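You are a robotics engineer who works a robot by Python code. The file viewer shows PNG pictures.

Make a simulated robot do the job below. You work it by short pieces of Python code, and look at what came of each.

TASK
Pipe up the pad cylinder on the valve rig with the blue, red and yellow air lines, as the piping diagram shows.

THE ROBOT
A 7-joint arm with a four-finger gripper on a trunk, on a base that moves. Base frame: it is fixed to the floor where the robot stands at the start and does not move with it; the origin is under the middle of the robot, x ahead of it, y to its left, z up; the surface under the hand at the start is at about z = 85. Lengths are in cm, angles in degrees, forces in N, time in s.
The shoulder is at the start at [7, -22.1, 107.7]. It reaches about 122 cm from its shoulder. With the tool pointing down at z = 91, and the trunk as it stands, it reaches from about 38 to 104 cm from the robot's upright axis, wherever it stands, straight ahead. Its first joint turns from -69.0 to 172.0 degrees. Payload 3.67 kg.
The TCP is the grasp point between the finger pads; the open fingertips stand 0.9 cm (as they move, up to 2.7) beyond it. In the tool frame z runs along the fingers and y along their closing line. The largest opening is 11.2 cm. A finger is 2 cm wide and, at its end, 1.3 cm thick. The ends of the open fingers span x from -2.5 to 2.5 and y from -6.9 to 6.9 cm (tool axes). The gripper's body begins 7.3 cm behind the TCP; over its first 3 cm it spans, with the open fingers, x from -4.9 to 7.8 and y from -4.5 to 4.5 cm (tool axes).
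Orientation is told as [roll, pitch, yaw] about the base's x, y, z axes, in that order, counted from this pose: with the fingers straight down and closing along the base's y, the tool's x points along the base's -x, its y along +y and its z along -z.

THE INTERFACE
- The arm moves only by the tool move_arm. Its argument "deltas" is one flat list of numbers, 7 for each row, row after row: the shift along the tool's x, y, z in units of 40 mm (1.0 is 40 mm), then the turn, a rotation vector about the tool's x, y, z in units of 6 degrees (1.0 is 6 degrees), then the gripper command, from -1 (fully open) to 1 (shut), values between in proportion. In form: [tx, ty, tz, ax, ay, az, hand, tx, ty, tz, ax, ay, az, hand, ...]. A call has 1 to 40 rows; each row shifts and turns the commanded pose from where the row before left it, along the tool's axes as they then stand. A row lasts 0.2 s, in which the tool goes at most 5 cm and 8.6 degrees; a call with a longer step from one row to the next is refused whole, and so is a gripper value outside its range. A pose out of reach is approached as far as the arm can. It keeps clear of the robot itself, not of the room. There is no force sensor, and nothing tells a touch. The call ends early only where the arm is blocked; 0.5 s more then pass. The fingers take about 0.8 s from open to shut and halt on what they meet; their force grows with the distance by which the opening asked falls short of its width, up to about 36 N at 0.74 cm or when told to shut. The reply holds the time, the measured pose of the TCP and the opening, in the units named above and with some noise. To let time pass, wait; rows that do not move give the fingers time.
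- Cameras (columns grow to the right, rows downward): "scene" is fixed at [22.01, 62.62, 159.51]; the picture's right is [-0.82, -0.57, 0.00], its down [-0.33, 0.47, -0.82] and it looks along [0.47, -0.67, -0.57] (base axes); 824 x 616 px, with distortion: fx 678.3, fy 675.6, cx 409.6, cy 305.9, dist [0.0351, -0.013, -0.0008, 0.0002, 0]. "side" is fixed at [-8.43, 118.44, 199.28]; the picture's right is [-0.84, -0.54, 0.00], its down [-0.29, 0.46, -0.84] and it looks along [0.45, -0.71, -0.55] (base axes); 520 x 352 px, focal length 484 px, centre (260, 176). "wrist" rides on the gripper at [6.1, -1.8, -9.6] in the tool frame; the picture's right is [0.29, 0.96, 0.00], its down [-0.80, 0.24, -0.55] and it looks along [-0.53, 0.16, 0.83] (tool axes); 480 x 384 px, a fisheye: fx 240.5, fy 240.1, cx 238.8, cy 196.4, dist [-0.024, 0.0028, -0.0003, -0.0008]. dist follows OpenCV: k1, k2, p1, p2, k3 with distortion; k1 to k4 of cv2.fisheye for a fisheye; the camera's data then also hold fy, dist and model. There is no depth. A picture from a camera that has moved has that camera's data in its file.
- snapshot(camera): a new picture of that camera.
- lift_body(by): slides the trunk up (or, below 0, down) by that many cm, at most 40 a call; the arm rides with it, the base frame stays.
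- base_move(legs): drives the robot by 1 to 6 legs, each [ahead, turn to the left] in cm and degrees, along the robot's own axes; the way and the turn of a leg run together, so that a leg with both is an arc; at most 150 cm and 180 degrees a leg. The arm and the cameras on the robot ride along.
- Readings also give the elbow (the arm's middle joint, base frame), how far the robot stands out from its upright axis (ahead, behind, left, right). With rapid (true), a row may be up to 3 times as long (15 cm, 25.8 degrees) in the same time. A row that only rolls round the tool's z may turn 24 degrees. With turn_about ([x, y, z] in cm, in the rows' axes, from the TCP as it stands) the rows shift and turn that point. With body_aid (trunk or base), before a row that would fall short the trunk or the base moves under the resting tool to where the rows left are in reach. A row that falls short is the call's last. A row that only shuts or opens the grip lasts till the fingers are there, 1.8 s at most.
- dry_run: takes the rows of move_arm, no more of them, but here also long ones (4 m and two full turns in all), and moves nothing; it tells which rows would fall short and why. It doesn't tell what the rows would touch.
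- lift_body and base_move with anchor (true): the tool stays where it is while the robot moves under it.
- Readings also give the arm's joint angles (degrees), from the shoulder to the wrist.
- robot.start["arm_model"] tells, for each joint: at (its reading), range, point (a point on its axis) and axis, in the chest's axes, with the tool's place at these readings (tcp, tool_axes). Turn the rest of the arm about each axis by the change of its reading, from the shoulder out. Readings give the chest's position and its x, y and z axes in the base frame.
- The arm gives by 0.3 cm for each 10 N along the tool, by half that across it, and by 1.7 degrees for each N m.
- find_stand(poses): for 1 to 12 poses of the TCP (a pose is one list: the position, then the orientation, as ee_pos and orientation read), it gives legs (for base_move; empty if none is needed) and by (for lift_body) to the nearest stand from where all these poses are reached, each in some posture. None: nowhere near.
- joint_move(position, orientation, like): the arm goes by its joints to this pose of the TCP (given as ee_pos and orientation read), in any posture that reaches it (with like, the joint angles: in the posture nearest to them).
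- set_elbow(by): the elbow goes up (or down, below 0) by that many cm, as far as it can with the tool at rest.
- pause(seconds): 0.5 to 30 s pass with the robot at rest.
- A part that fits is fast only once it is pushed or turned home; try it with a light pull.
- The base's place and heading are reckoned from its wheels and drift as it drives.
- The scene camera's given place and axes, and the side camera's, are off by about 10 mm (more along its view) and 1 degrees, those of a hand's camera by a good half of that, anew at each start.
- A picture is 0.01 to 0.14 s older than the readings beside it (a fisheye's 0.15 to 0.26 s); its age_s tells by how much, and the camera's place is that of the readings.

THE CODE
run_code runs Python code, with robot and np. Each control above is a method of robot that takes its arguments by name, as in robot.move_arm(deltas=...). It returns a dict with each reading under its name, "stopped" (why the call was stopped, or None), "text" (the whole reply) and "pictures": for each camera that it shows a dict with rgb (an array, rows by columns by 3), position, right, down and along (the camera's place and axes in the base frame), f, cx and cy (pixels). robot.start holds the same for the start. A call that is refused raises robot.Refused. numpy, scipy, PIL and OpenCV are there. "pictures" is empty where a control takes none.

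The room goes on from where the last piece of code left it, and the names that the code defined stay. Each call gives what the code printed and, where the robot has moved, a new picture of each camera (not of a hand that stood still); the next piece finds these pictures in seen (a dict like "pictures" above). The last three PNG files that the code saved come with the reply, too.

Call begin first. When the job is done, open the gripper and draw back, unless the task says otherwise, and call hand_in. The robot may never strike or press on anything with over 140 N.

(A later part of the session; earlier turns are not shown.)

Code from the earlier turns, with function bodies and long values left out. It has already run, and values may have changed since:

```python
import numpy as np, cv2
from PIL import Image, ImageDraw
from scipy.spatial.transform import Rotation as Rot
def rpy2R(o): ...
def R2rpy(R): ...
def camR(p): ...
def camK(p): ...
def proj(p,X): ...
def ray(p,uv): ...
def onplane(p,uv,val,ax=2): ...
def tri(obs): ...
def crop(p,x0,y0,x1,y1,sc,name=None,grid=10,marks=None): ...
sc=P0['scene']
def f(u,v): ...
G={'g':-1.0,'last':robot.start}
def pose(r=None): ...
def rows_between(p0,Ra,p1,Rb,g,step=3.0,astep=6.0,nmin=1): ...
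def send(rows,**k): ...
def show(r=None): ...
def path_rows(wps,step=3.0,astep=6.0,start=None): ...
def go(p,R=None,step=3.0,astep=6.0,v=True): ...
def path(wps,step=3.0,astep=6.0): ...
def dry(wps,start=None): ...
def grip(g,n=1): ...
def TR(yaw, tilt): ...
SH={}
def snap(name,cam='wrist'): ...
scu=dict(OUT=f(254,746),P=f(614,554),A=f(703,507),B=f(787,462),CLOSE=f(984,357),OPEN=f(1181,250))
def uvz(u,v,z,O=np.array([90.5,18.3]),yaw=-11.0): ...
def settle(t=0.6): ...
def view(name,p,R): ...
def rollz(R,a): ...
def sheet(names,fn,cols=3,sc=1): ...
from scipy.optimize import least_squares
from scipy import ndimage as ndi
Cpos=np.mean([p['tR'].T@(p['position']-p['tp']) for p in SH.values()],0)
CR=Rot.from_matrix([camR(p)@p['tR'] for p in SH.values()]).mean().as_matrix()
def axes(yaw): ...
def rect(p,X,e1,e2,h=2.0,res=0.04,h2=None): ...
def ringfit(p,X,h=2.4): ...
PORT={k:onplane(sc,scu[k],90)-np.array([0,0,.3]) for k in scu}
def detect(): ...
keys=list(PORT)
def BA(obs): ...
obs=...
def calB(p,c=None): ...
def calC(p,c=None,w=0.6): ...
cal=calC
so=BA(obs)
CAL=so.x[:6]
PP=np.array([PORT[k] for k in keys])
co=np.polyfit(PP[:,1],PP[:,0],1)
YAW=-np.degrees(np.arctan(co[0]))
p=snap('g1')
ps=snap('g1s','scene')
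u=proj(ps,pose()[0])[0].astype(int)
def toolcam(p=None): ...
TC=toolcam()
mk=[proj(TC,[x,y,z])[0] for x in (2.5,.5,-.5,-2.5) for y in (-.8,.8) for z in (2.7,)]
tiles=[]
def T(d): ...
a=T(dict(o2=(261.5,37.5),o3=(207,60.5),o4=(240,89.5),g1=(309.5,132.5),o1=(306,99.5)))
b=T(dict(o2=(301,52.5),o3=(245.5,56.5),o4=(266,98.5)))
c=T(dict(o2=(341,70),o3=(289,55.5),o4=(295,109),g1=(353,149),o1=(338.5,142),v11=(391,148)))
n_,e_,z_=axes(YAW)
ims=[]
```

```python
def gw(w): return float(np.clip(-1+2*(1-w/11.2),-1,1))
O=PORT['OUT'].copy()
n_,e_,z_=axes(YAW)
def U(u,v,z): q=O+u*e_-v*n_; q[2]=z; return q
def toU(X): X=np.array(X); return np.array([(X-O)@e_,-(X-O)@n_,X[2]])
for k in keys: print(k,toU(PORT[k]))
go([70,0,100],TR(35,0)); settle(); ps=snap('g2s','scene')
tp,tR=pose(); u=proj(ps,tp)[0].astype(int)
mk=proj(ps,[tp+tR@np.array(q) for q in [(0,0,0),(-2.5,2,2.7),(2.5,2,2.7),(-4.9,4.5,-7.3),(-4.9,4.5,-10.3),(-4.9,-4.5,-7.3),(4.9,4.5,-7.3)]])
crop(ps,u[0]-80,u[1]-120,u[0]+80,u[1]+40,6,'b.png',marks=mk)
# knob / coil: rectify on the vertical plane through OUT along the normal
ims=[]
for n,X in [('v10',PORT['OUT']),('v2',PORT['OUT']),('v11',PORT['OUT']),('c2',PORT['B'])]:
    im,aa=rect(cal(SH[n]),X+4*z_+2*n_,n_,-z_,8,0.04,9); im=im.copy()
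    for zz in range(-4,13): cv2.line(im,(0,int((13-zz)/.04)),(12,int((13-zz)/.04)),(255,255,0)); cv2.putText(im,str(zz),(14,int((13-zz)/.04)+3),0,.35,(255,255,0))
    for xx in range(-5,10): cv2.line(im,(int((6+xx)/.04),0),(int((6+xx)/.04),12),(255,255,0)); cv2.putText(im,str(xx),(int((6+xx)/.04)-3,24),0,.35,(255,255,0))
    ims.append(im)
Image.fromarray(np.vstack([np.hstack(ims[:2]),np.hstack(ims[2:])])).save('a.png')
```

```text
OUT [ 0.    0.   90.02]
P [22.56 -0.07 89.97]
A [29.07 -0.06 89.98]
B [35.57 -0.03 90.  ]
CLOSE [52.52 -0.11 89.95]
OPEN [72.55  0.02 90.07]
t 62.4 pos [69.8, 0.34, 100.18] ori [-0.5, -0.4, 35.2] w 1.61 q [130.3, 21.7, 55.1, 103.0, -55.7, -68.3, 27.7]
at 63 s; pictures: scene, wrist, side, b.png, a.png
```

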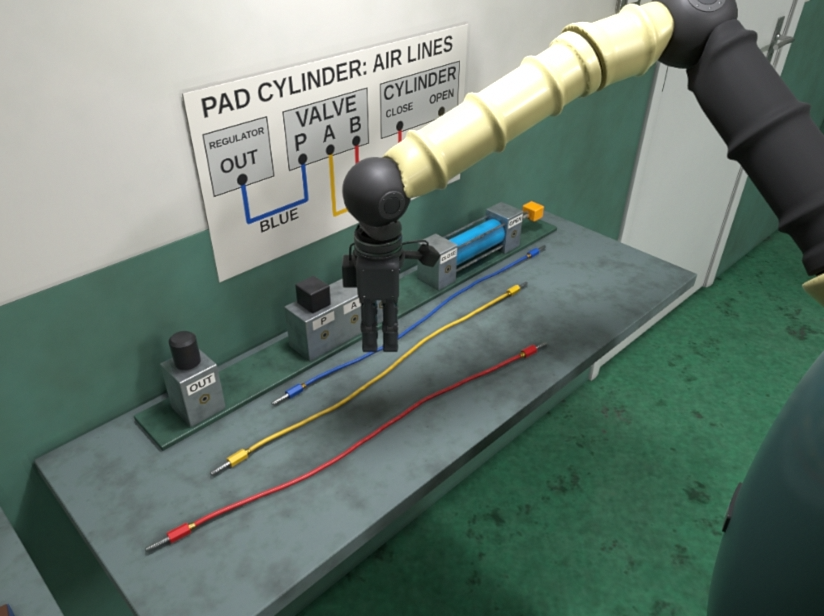

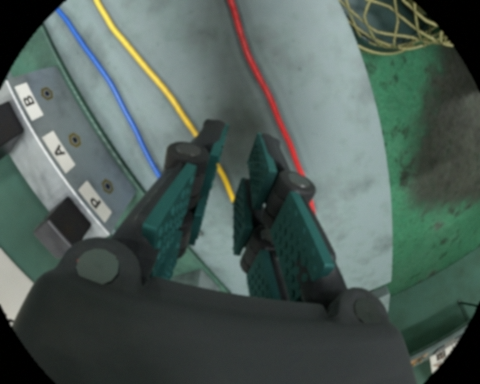

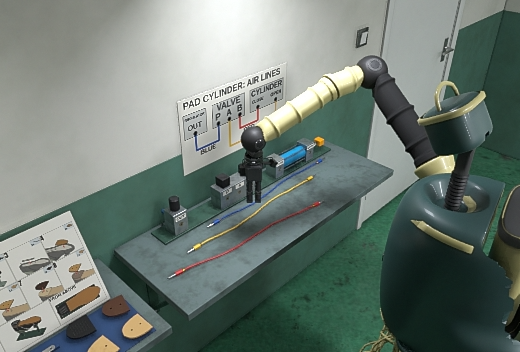

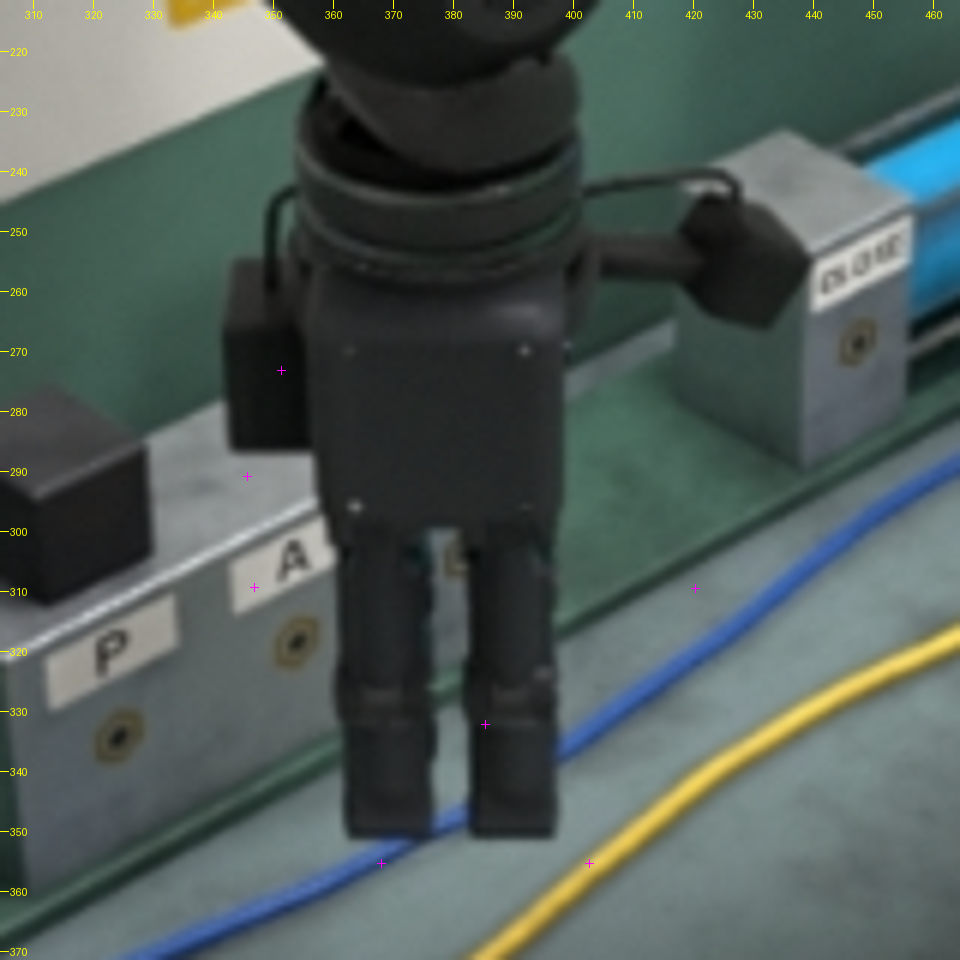

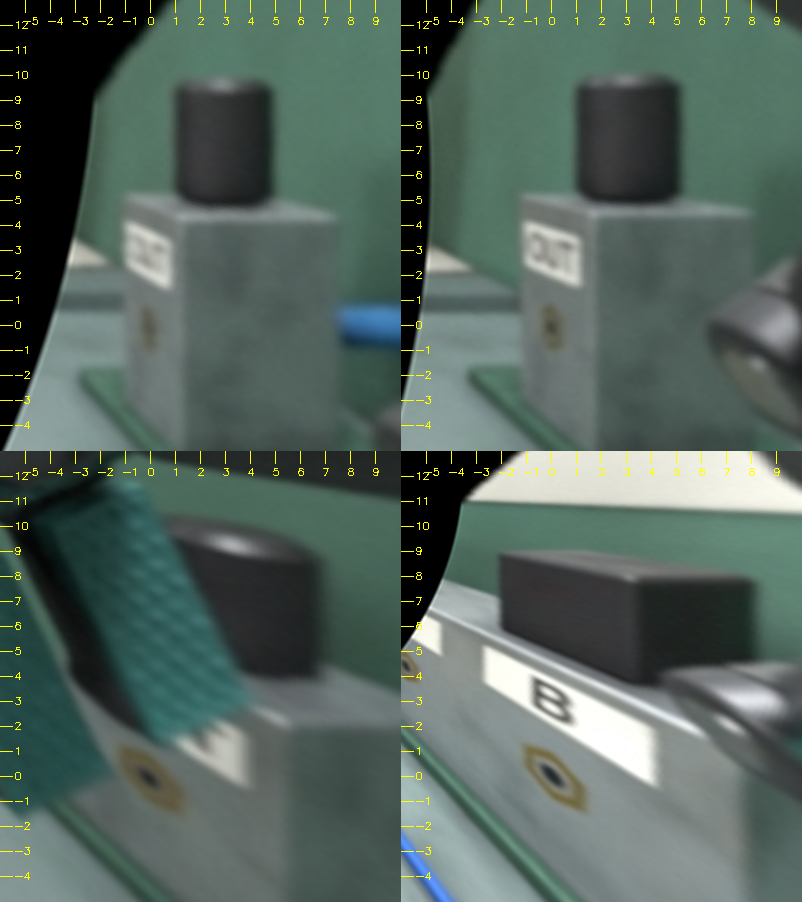

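```python
grip(gw(4.0))
tgt=np.array([68,-36,97.]); Rt=TR(-102,2)
print(dry([(tgt,Rt)]))
r=robot.joint_move(position=[68,-30,101],orientation=[float(x) for x in R2rpy(TR(-60,0))],like=[150,10,0,105,0,-50,45]); G['last']=r; print(r['text'])
view('yR1',np.array([68,-38,94.]),Rt)
crop(SH['yR1'],0,0,480,384,3,'a.png',grid=20)
```

```text
t 63.6 pos [69.78, 0.22, 99.93] ori [-0.4, -0.2, 35.1] w 3.99 q [130.3, 21.7, 55.0, 102.9, -55.6, -68.4, 27.7]
every row is in reach
clock: 66.7
ee_pos: [68.11, -30.1, 100.89]
orientation: [0.2, 0.0, -60.0]
grip_width: 3.99
joint angles: [156.3, 3.1, -6.6, 110.0, -0.2, -46.2, 52.8]
elbow: [31.22, -25.23, 153.67]
trunk travel left (down, up): [-52.5, 31.5]
robot x, y, heading: [-0.09, -0.02, 0.2]
stands out: [74.0, 28.0, 30.0, 35.1]
chest position: [0.07, -0.06, 107.74]
chest axes: [[1.0, 0.0, -0.0001], [0.0, 1.0, 0.0003], [0.0001, -0.0003, 1.0]]
yR1 [-0.37 -0.1   0.  ] [-0.06  0.22 -0.01] [148.3, -1.3, -18.6, 110.1, 13.3, -40.7, 76.5] [0.08, -0.06, 107.74]
at 69 s; pictures: scene, wrist, side, a.png
```

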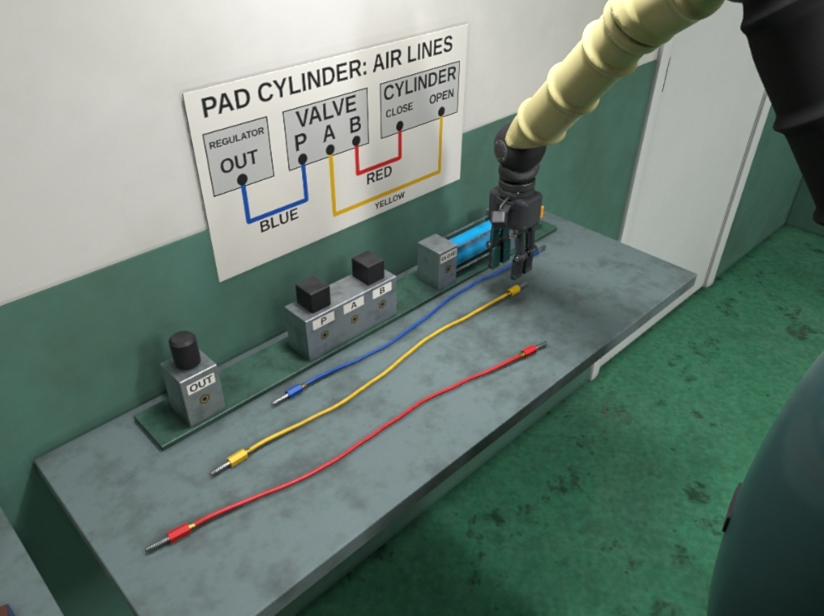

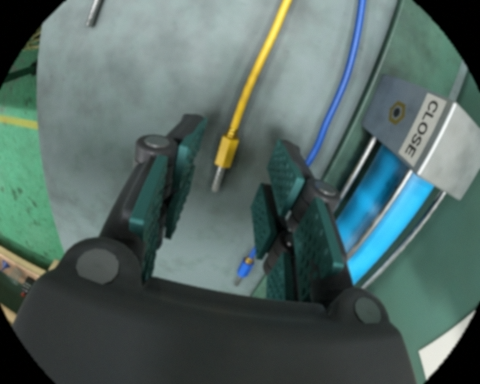

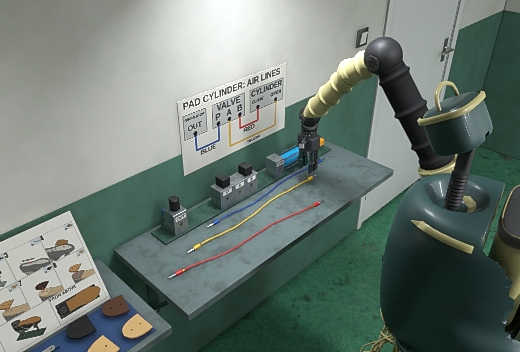

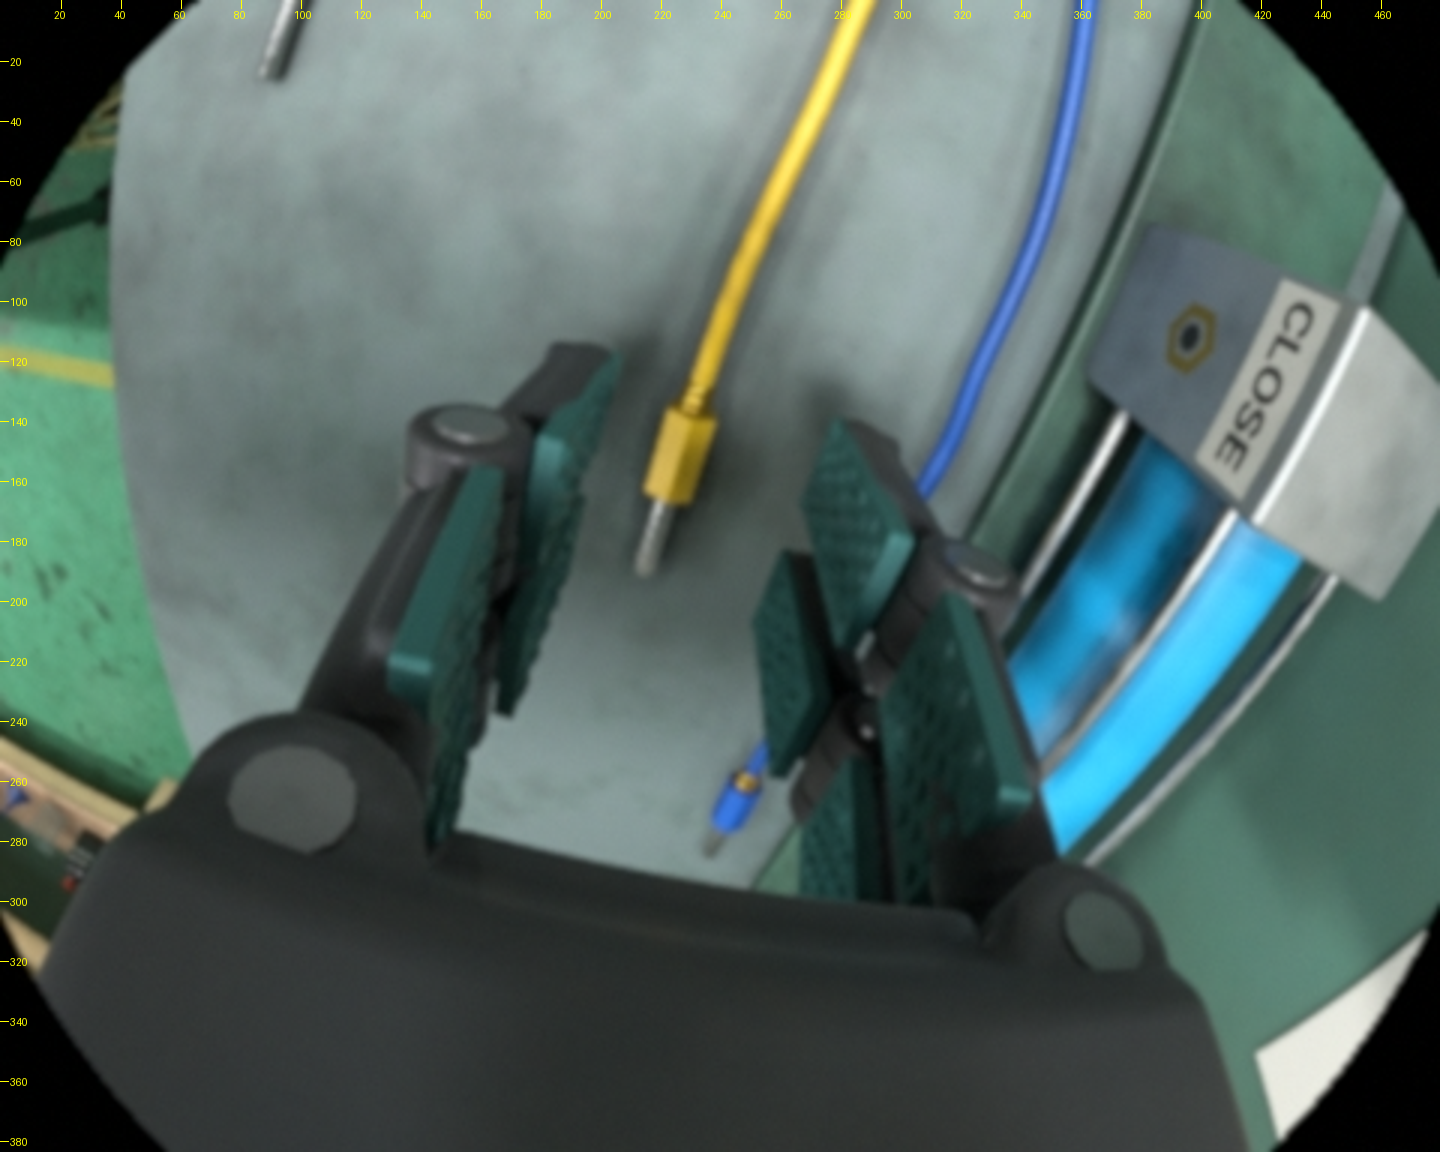

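```python
from scipy.special import ndtr
from scipy.spatial import ConvexHull
SL=2.6; SR=0.8; PL=2.95
def plugR(yaw,pitch,roll): return Rot.from_euler('ZYX',[yaw,-pitch,roll],degrees=True).as_matrix()
def plug_pts(x):
    R=plugR(*x[3:6]); a=np.radians(np.arange(6)*60)
    H=np.array([[s*SL/2,SR*np.cos(t),SR*np.sin(t)] for s in (-1,1) for t in a])
    return x[:3]+H@R.T, R[:,0]
def colorness(im,col):
    f_=im.astype(float)+4; S=f_.sum(2); r,g,b=f_[...,0]/S,f_[...,1]/S,f_[...,2]/S
    return {'y':(r+g)/2-b,'r':r-(g+b)/2,'b':b-(r+g)/2}[col]
def fitplug(cams,x0,col,fix=(),tips=None,prior=None,pad=10):
    x0=np.array(x0,float)
    for rep in range(2):
        data=[]
        for p in cams:
            H,d=plug_pts(x0); uv=proj(p,H); lo=np.maximum(np.floor(uv.min(0)-pad),0).astype(int); hi=np.minimum(np.ceil(uv.max(0)+pad),[p['rgb'].shape[1]-1,p['rgb'].shape[0]-1]).astype(int)
            C=colorness(p['rgb'],col)[lo[1]:hi[1],lo[0]:hi[0]]; X,Y=np.meshgrid(np.arange(lo[0],hi[0]),np.arange(lo[1],hi[1]))
            bg=np.percentile(C,25); fg=np.percentile(C,90); A=np.clip((C-bg)/(fg-bg)*1.3,0,1)
            seg=proj(p,[x0[:3]-d*t for t in np.linspace(SL/2,6,30)]); rad=0.62*p['f']/np.linalg.norm(x0[:3]-p['position'])+1.5
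            W=np.min(np.hypot(X[...,None]-seg[:,0],Y[...,None]-seg[:,1]),2)>rad
            data.append((p,X[W],Y[W],A[W]))
        free=[i for i in range(6) if i not in fix]
        def res(y):
            x=x0.copy(); x[free]=y[:len(free)]; H,d=plug_pts(x); out=[]
            for j,(p,X,Y,A) in enumerate(data):
                eq=ConvexHull(proj(p,H)).equations; sd=(X[:,None]*eq[:,0]+Y[:,None]*eq[:,1]+eq[:,2]).max(1)
                out.append(ndtr(-(sd-y[len(free)+j])/(2.5 if rep==0 else 1.1))-A)
                out.append([(y[len(free)+j]-1.2)*1.0])
                if tips and tips[j] is not None: out.append(2*(proj(p,x[:3]+d*(SL/2+PL))[0]-tips[j]))
            return np.concatenate(out)
        so=least_squares(res,np.r_[x0[free],np.ones(len(data))],diff_step=None,x_scale=np.r_[np.array([.1,.1,.1,3,3,10])[free],np.ones(len(data))],loss='soft_l1',f_scale=.3)
        x0[free]=so.x[:len(free)]
    return x0,so.x[len(free):]
def overlay(p,x,sc=7,half=45):
    H,d=plug_pts(x); c=proj(p,x[:3]+d*1.2)[0].astype(int); x0,y0=c[0]-half,c[1]-half
    I=crop(p,x0,y0,x0+2*half,y0+2*half,sc); D=ImageDraw.Draw(I)
    def px(X): return [tuple((q-[x0,y0]+.5)*sc) for q in proj(p,X)]
    h=px(H); hv=ConvexHull(np.array(h)).vertices; D.line([h[i] for i in list(hv)+[hv[0]]],fill=(255,0,255))
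    D.line(px([x[:3]+d*SL/2,x[:3]+d*(SL/2+PL)]),fill=(0,255,255))
    t=px([x[:3]+d*(SL/2+PL-.3)])[0]; rr=.3*p['f']/np.linalg.norm(x[:3]+d*(SL/2+PL)-p['position'])*sc; D.ellipse([t[0]-rr,t[1]-rr,t[0]+rr,t[1]+rr],outline=(0,255,255))
    return np.array(I)
def tile(ims,fn,cols=2):
    ims=list(ims)
    while len(ims)%cols: ims.append(ims[0]*0)
    Image.fromarray(np.vstack([np.hstack(ims[i:i+cols]) for i in range(0,len(ims),cols)])).save(fn)
cams=[cal(SH[n]) for n in ['yR1','c3','c4','c5']]
c0=onplane(cams[0],(226,152),85.85); print(c0)
x,dl=fitplug(cams,np.r_[c0,-102,0,0],'y',fix=(4,5)); print(x,dl)
tile([overlay(p,x) for p in cams],'a.png')
cams2=[cal(SH[n]) for n in ['o1','o2','o3','o4','g1']]
x2,dl=fitplug(cams2,[80,21.3,85.85,77,0,0],'y',fix=(4,5)); print(x2,dl)
tile([overlay(p,x2,5) for p in cams2],'b.png',3)
```

```text
[ 67.28 -39.87  85.85]
[  67.31  -39.58   85.63 -102.09    0.      0.  ] [0.57 1.41 0.45 0.04]
[80.07 21.27 85.78 77.76  0.    0.  ] [0.5  0.73 0.9  0.55 0.86]
at 69 s; pictures: a.png, b.png
```

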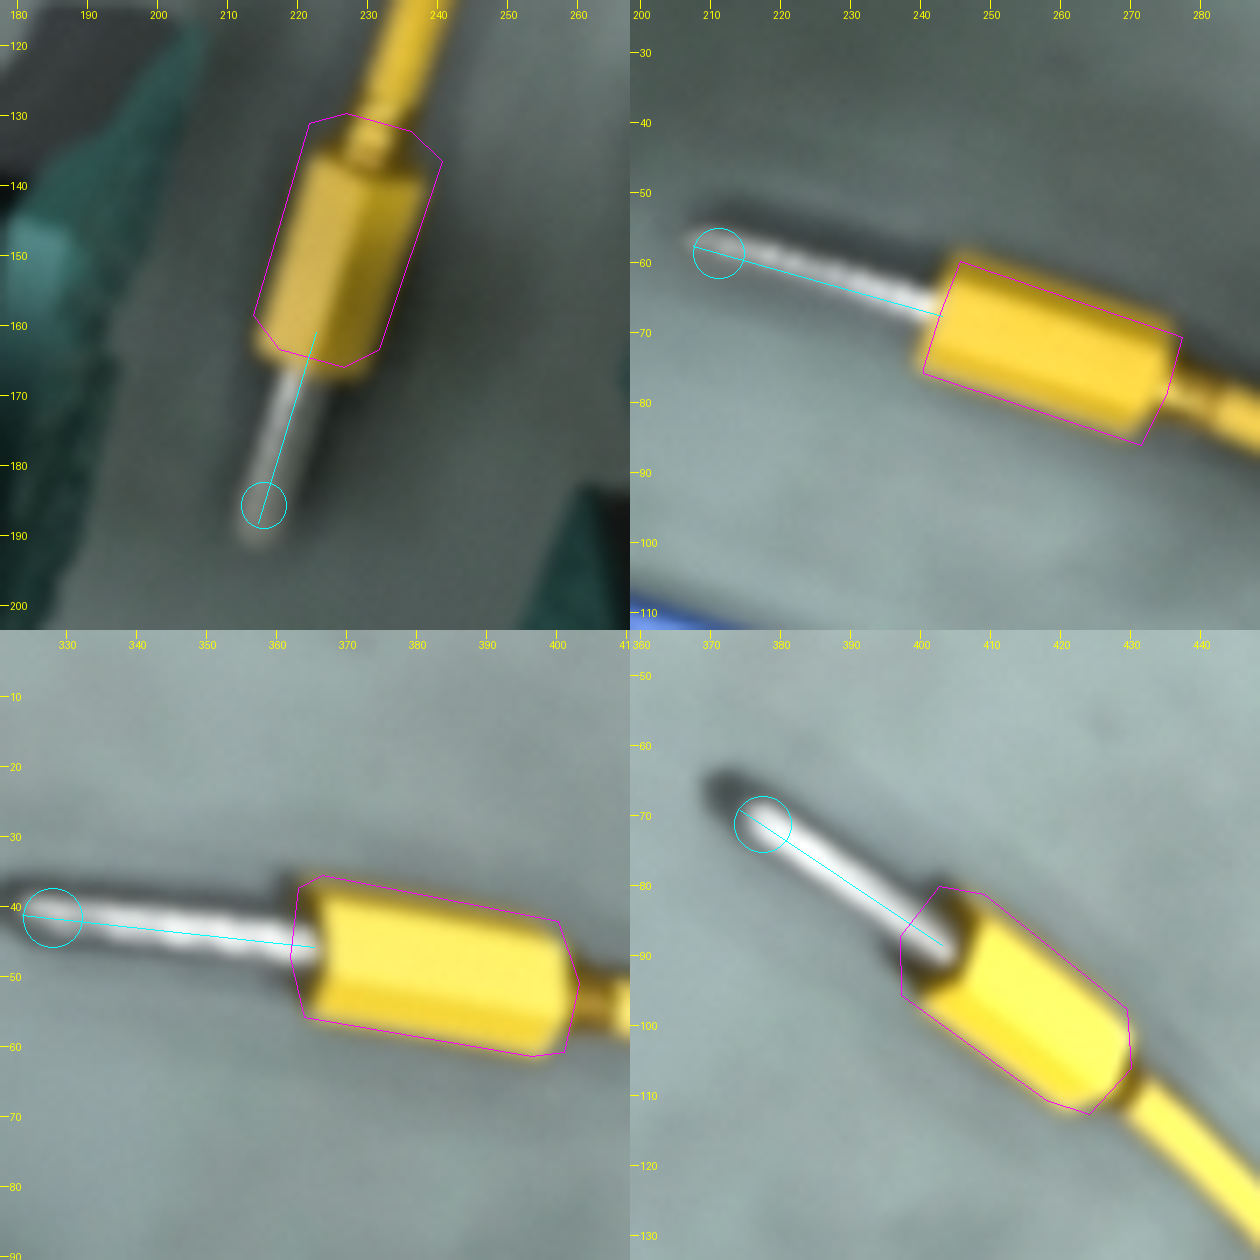

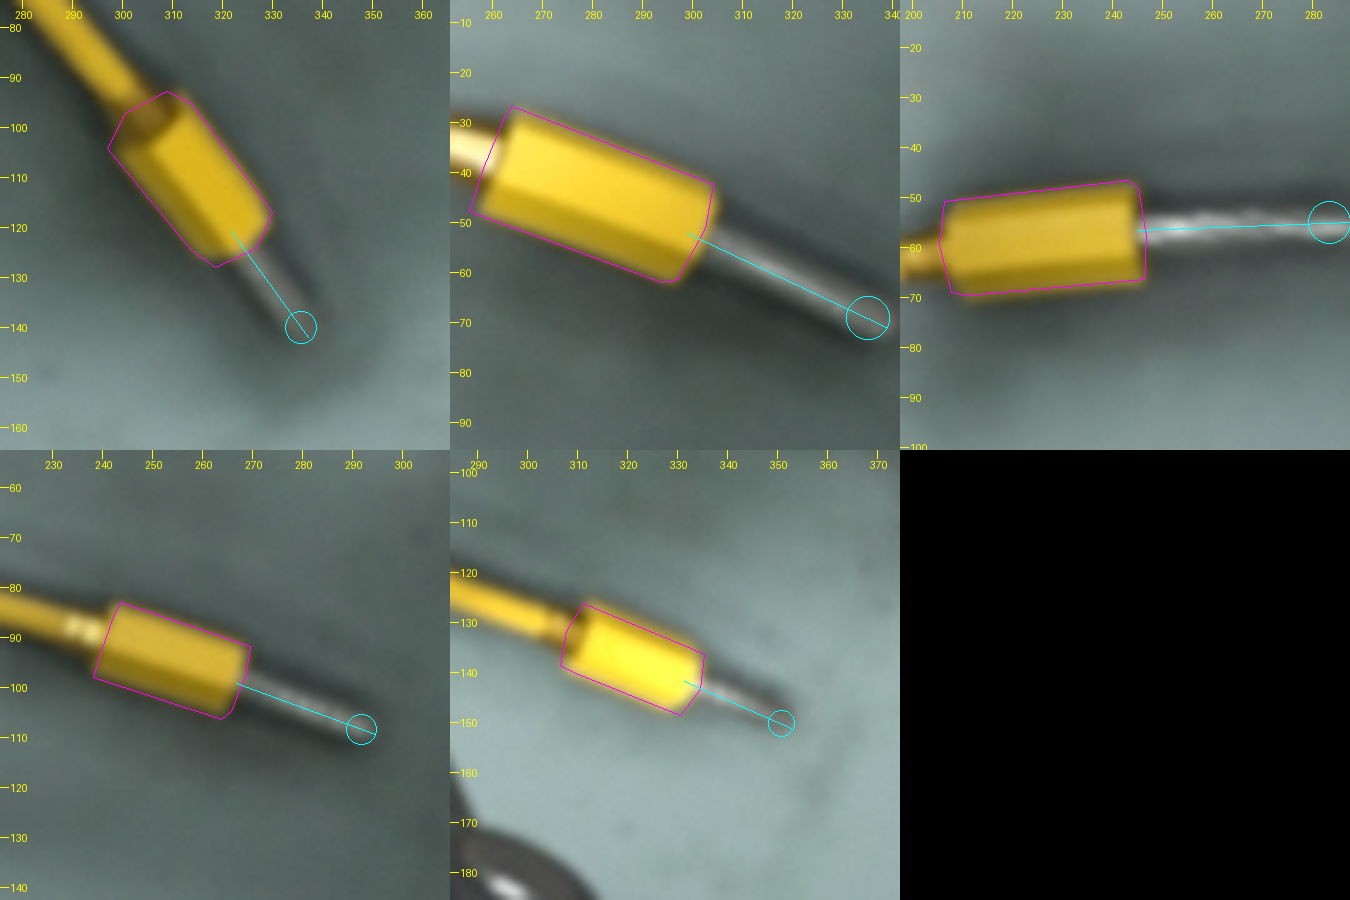

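```python
PL=3.15; ZP=85.72
def grasp_pose(x,z,tilt=1.0,xs=-1.9):
    R=TR(x[3],tilt); d=plugR(x[3],0,0)[:,0]
    zt=(z-ZP)
    p=x[:3]+d*(xs-zt*np.sin(np.radians(tilt))); p[2]=z
    return p,R
def fine(p,R,tol=0.06,n=3,step=1.0):
    for i in range(n):
        go(p,R,step=step,v=False); settle(0.5)
        e=pose()[0]-p; a=np.degrees(Rot.from_matrix(pose()[1]@R.T).as_rotvec())
        if np.abs(e).max()<tol and np.abs(a).max()<.3: break
    print('fine',i,e,a)
x,dl=fitplug([cal(SH['yR1'])],np.r_[67.3,-39.7,ZP,-102,0,30],'y',fix=(2,4,5)); print(x,dl)
p,R=grasp_pose(x,90.0); fine(p,R); snap('yR2')
x,dl=fitplug([cal(SH['yR2'])],x,'y',fix=(2,4,5)); print(x,dl)
x3,dl=fitplug([cal(SH[n]) for n in ['yR2','yR1','c4','c5']],x,'y',fix=(4,5)); print(x3,dl)
tile([overlay(cal(SH['yR2']),x),overlay(cal(SH['yR1']),x)],'a.png')
```

```text
[  67.31  -39.72   85.72 -101.45    0.     30.  ] [1.09]
fine 2 [-0.06  0.08  0.03] [0.02 0.1  0.05]
[  67.46  -39.59   85.72 -102.86    0.     30.  ] [0.72]
[  67.35  -39.58   85.67 -101.79    0.     30.  ] [0.79 1.31 0.08 0.12]
at 74 s; pictures: scene, wrist, side, a.png
```

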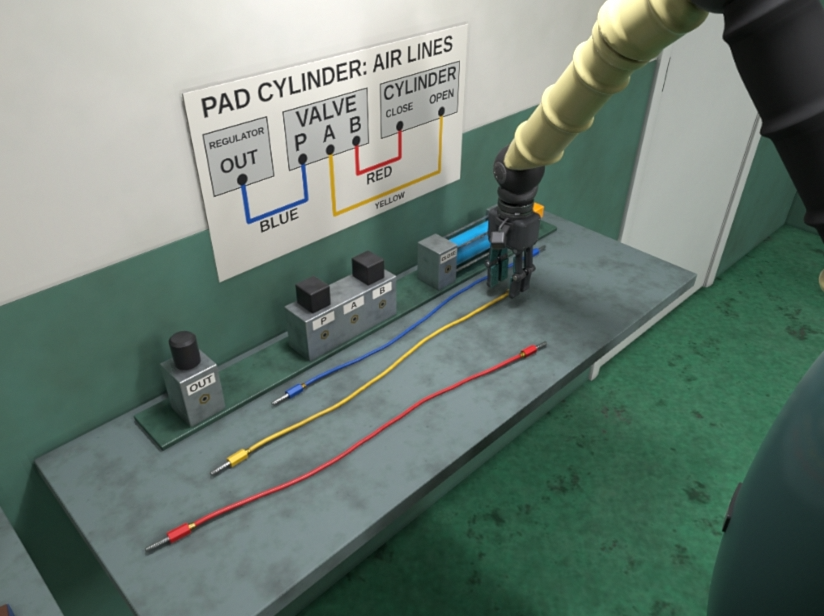

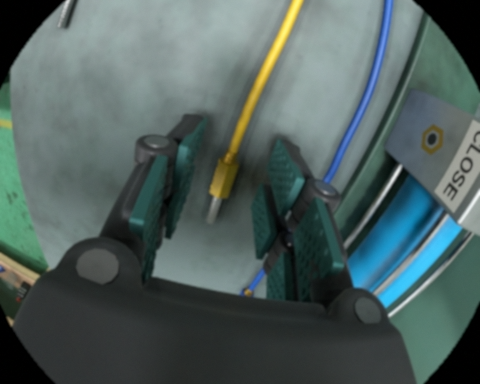

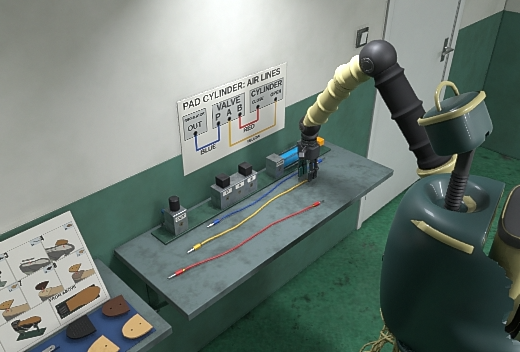

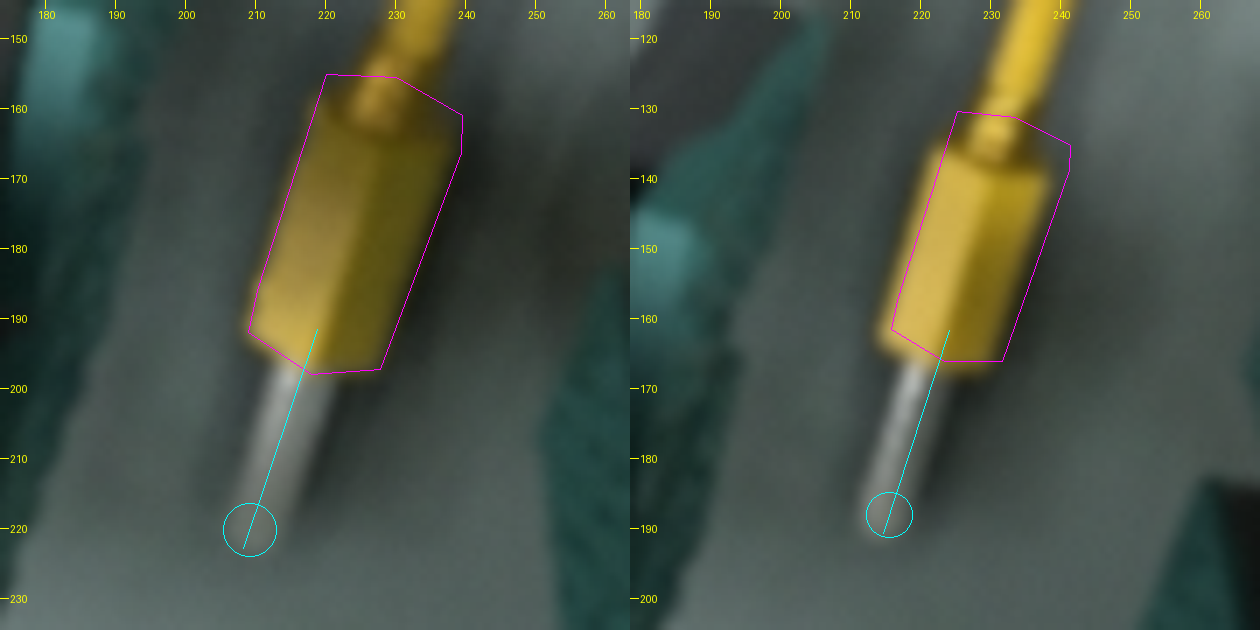

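```python
x=np.array([67.42,-39.62,ZP,-102,0,30]); 
p,R=grasp_pose(x,87.85); fine(p,R); snap('yR3'); show()
xa,dl=fitplug([cal(SH['yR3'])],x,'y',fix=(2,4,5)); print(xa,dl)
def intool(x,p):
    q=cal(p); c=q['tR'].T@(x[:3]-q['tp']); d=q['tR'].T@plugR(*x[3:6])[:,0]; return c,d
print(intool(xa,SH['yR3']))
grip(gw(2.0)); grip(1.0); settle(); show(); snap('yR4')
tile([overlay(cal(SH['yR3']),xa),overlay(cal(SH['yR4']),xa)],'a.png')
```

```text
fine 0 [-0.04  0.02 -0.05] [-0.18  0.14  0.2 ]
t 75.4 pos [67.78, -37.71, 87.8] ori [-0.1, -1.2, -101.8] w 3.99 q [143.5, 0.8, -17.1, 110.9, 14.8, -34.6, 75.3]
[  67.41  -39.58   85.72 -103.02    0.     30.  ] [0.69]
(array([-1.81, -0.05,  2.08]), array([-1.  , -0.02,  0.02]))
t 75.9 pos [67.77, -37.74, 87.8] ori [-0.1, -1.1, -101.9] w 2.01 q [143.5, 0.9, -17.1, 110.9, 14.8, -34.6, 75.3]
t 76.5 pos [67.78, -37.76, 87.79] ori [-0.1, -1.1, -101.9] w 1.47 q [143.5, 1.0, -17.1, 110.8, 14.8, -34.6, 75.2]
t 77.1 pos [67.78, -37.76, 87.79] ori [-0.1, -1.1, -101.9] w 1.47 q [143.5, 1.0, -17.1, 110.8, 14.8, -34.6, 75.3]
at 77 s; pictures: scene, wrist, side, a.png
```

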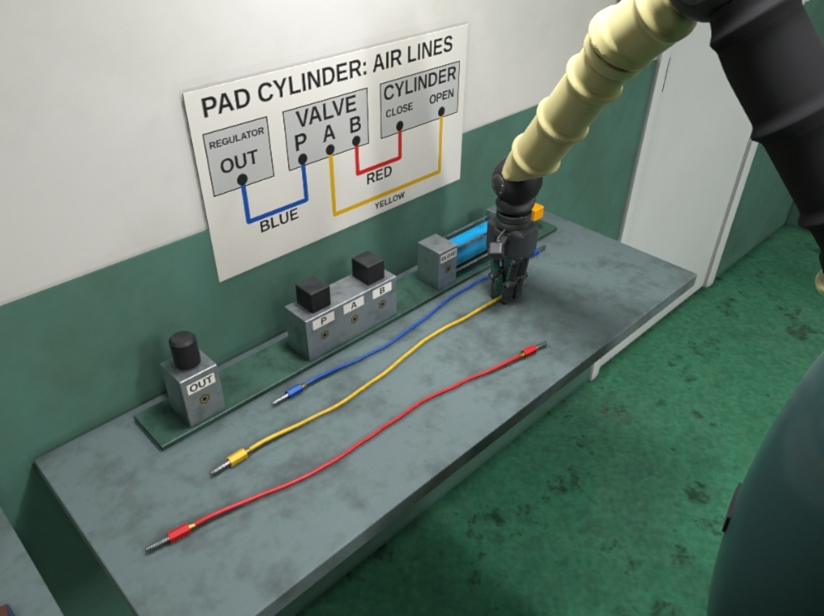

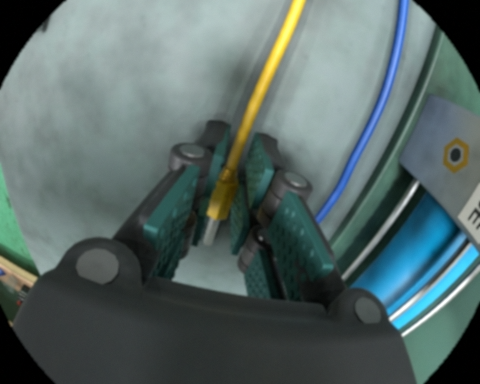

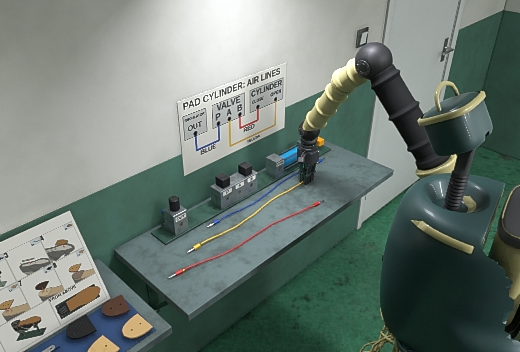

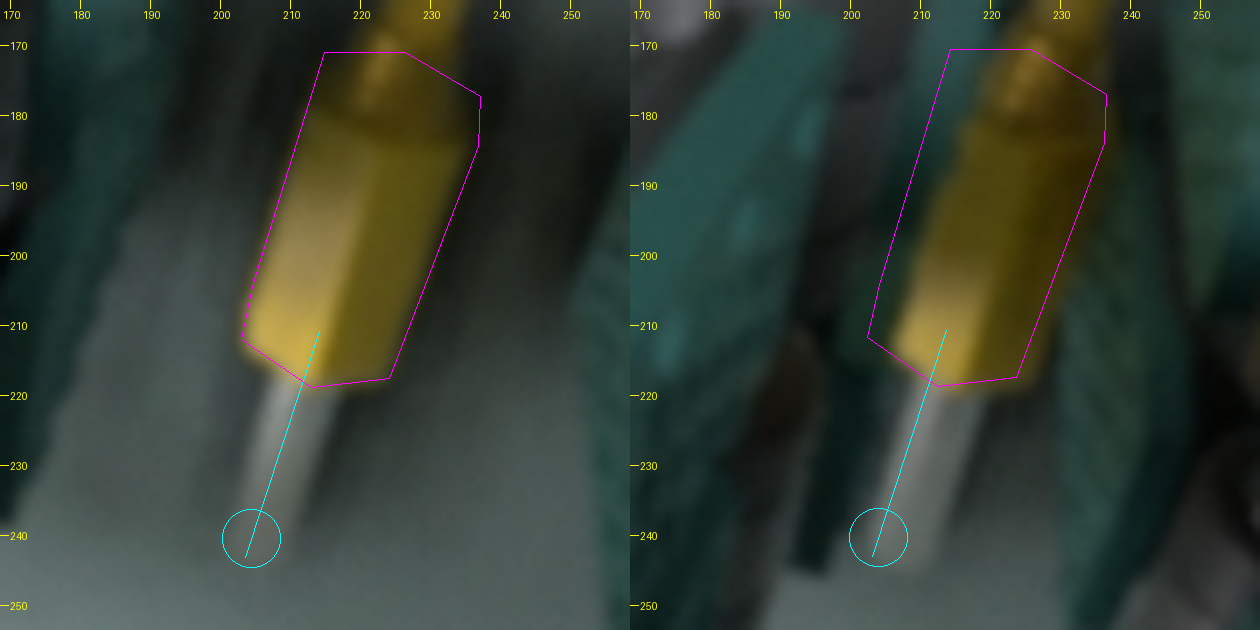

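```python
p,R=pose()
path([(p+[0,0,3],R),(U(68,12,92.2),TR(YAW-70,1)),(U(72.55,11,92.2),TR(YAW,1))],step=2,astep=5)
settle(); snap('yR5'); snap('yR5s','scene')
crop(SH['yR5'],150,150,300,300,7,'a.png',marks=proj(cal(SH['yR5']),PORT['OPEN']))
crop(SH['yR5s'],460,190,580,310,8,'b.png')
```

```text
t 82.1 pos [63.59, -50.49, 92.21] ori [-0.1, -1.2, -12.0] w 1.52 q [155.7, 26.7, -14.0, 110.4, -27.2, -40.1, 8.1]
at 83 s; pictures: scene, wrist, side, a.png, b.png
```

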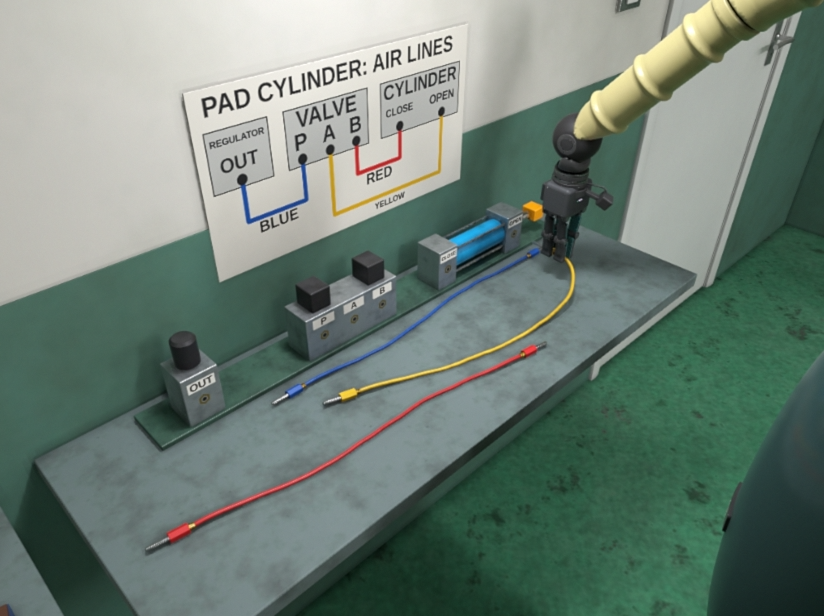

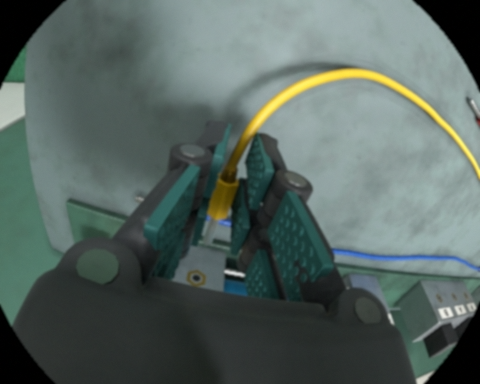

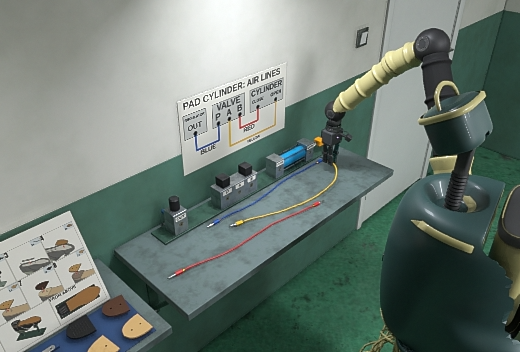

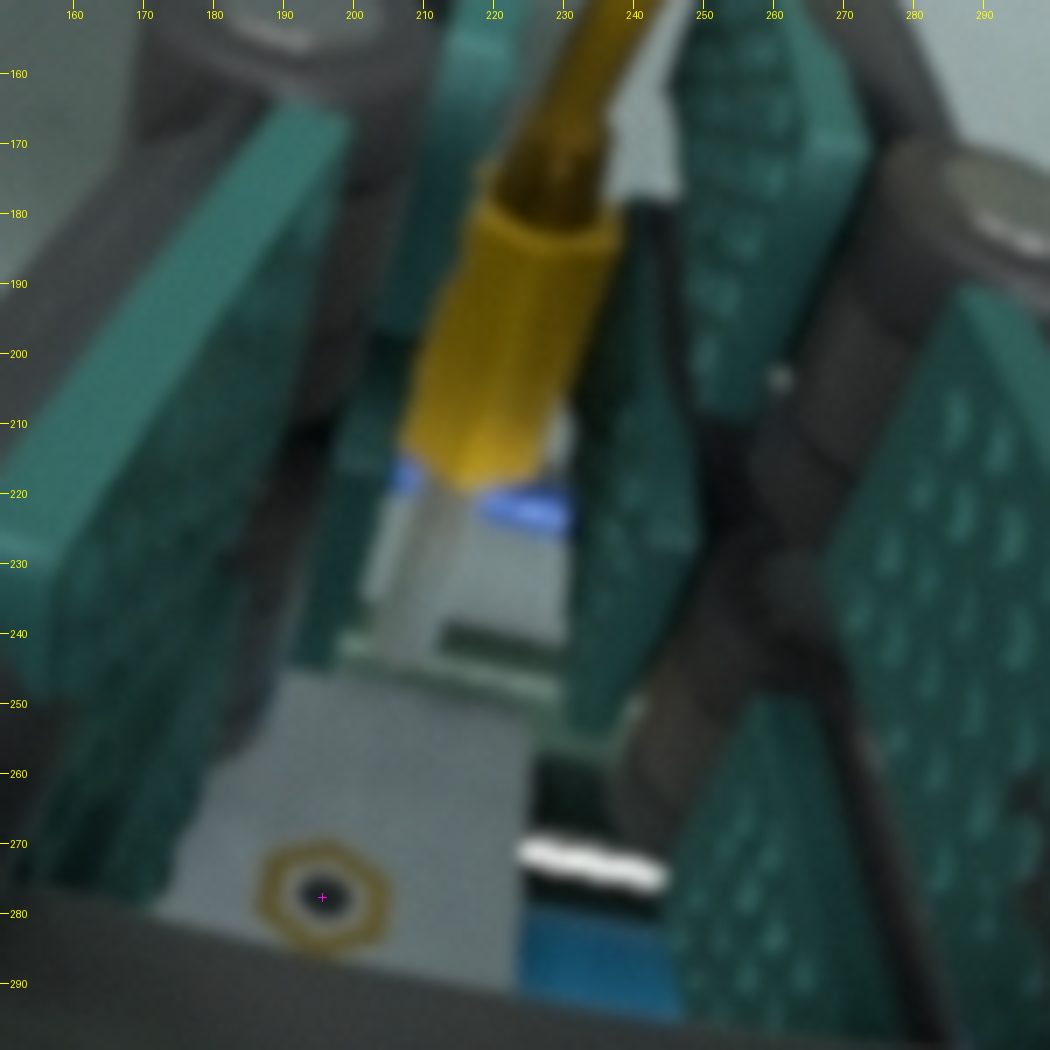

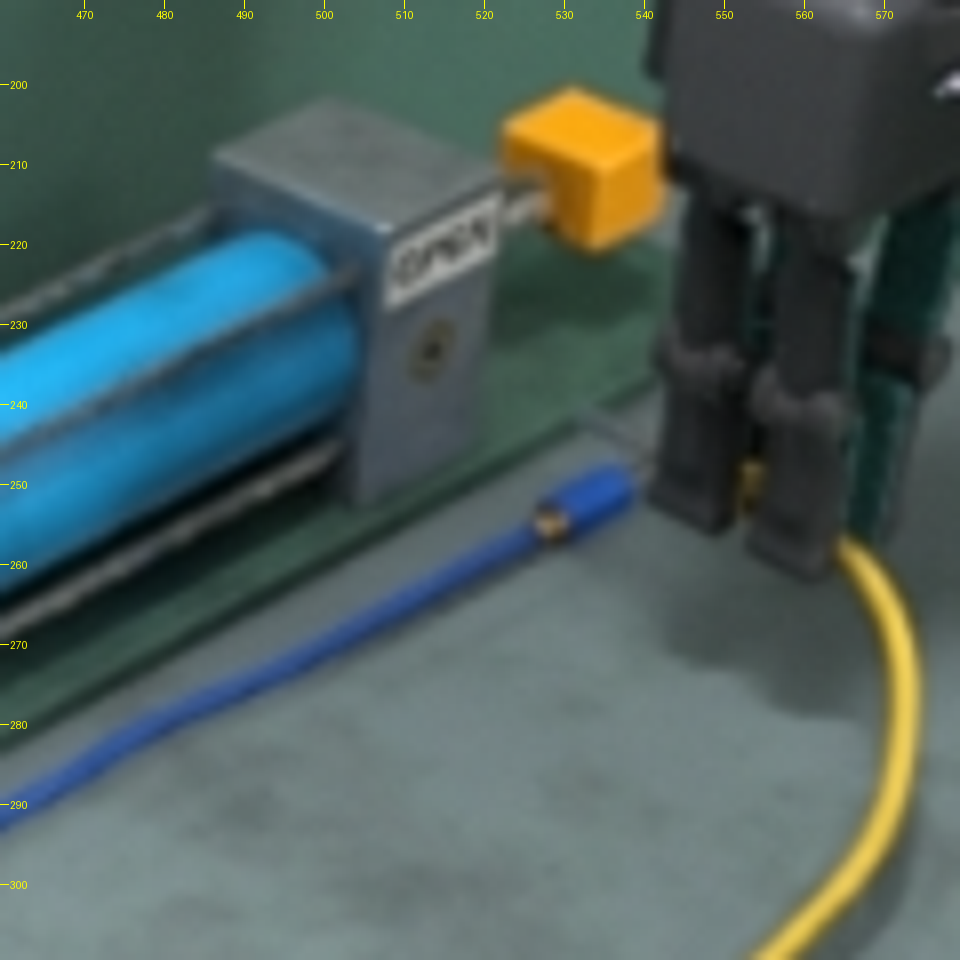

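```python
SCAL=np.zeros(6)
def scal(p,c=None):
    c=SCAL if c is None else c
    q=dict(p); q['position']=p['position']+c[:3]
    q['right'],q['down'],q['along']=Rot.from_rotvec(np.radians(c[3:6])).as_matrix()@camR(p); return q
# refine the dark hole centres in the scene picture
def darkc(im,uv,r=3):
    g=ndi.gaussian_filter(im.astype(float).mean(2),0.8); x,y=int(round(uv[0])),int(round(uv[1]))
    w=g[y-r+1:y+r,x-r+1:x+r]; j,i=np.unravel_index(w.argmin(),w.shape); y+=j-r+1; x+=i-r+1
    return np.array([x+.5*(g[y,x-1]-g[y,x+1])/(g[y,x-1]-2*g[y,x]+g[y,x+1]),y+.5*(g[y-1,x]-g[y+1,x])/(g[y-1,x]-2*g[y,x]+g[y+1,x])])
pts=[(PORT[k],darkc(sc['rgb'],scu[k])) for k in keys]
pts+=[(x2[:3],np.array(f(353,922))),(np.array([67.38,-39.6,85.72]),np.array(f(1180,421)))]
tp,tR=SH['g2s']['tp'],SH['g2s']['tR']
pts+=[(tp+tR@np.array([-2.5,1.9,2.6]),np.array([361.8,350.6])),(tp+tR@np.array([2.5,1.9,2.6]),np.array([396.8,350.6]))]
so=least_squares(lambda c:np.r_[np.concatenate([proj(scal(sc,c),X)[0]-uv for X,uv in pts])/.4,c[:3]/1.2,c[3:]/1.],np.zeros(6)); SCAL=so.x; print(SCAL,so.fun[:-6].reshape(-1,2)*.4)
SCU={k:pts[i][1] for i,k in enumerate(keys)}
TIP=np.array([-6.3,0.05,2.15])
def tip_pose(k,gap,tilt=1.0,du=0,dz=0,dyaw=0):
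    R=TR(YAW+dyaw,tilt); X=PORT[k]-n_*gap+e_*du+z_*dz; return X-R@TIP,R
def look(k,name,zoom=9):
    settle(0.5); w=snap(name); s_=snap(name+'s','scene'); q=cal(w); X=q['tp']+q['tR']@TIP
    print('tip-port (u,gap,z)',np.array([(X-PORT[k])@e_,-(X-PORT[k])@n_,X[2]-PORT[k][2]]),'w',G['last']['grip_width'],'ori',G['last']['orientation'])
    A=crop(w,165,185,265,285,7,marks=np.r_[proj(q,PORT[k]),proj(TC,TIP)])
    c=SCU[k].astype(int); S=scal(s_); off=SCU[k]-proj(S,PORT[k])[0]
    B=crop(s_,c[0]-18,c[1]-25,c[0]+32,c[1]+25,14,marks=proj(S,[X,X-n_*PL])+off)
    Image.fromarray(np.hstack([np.array(A),np.array(B)])).save('a.png')
print(proj(TC,TIP))
fine(*tip_pose('OPEN',1.2)); look('OPEN','yR6')
```

```text
[-0.03  0.05  0.11  0.37 -0.55 -0.41] [[-0.06  0.26]
 [ 0.28 -0.16]
 [ 0.26 -0.12]
 [ 0.37  0.02]
 [-0.28  0.18]
 [ 0.27  0.13]
 [-0.33 -0.  ]
 [-0.48 -0.28]
 [ 0.26  0.09]
 [-0.25 -0.14]]
[[205.99 244.34]]
fine 2 [-0.05  0.12  0.07] [-0.25  0.26 -0.14]
tip-port (u,gap,z) [-0.06  1.28  0.02] w 1.46 ori [-0.3, -0.9, -12.0]
at 88 s; pictures: scene, wrist, side, a.png
```

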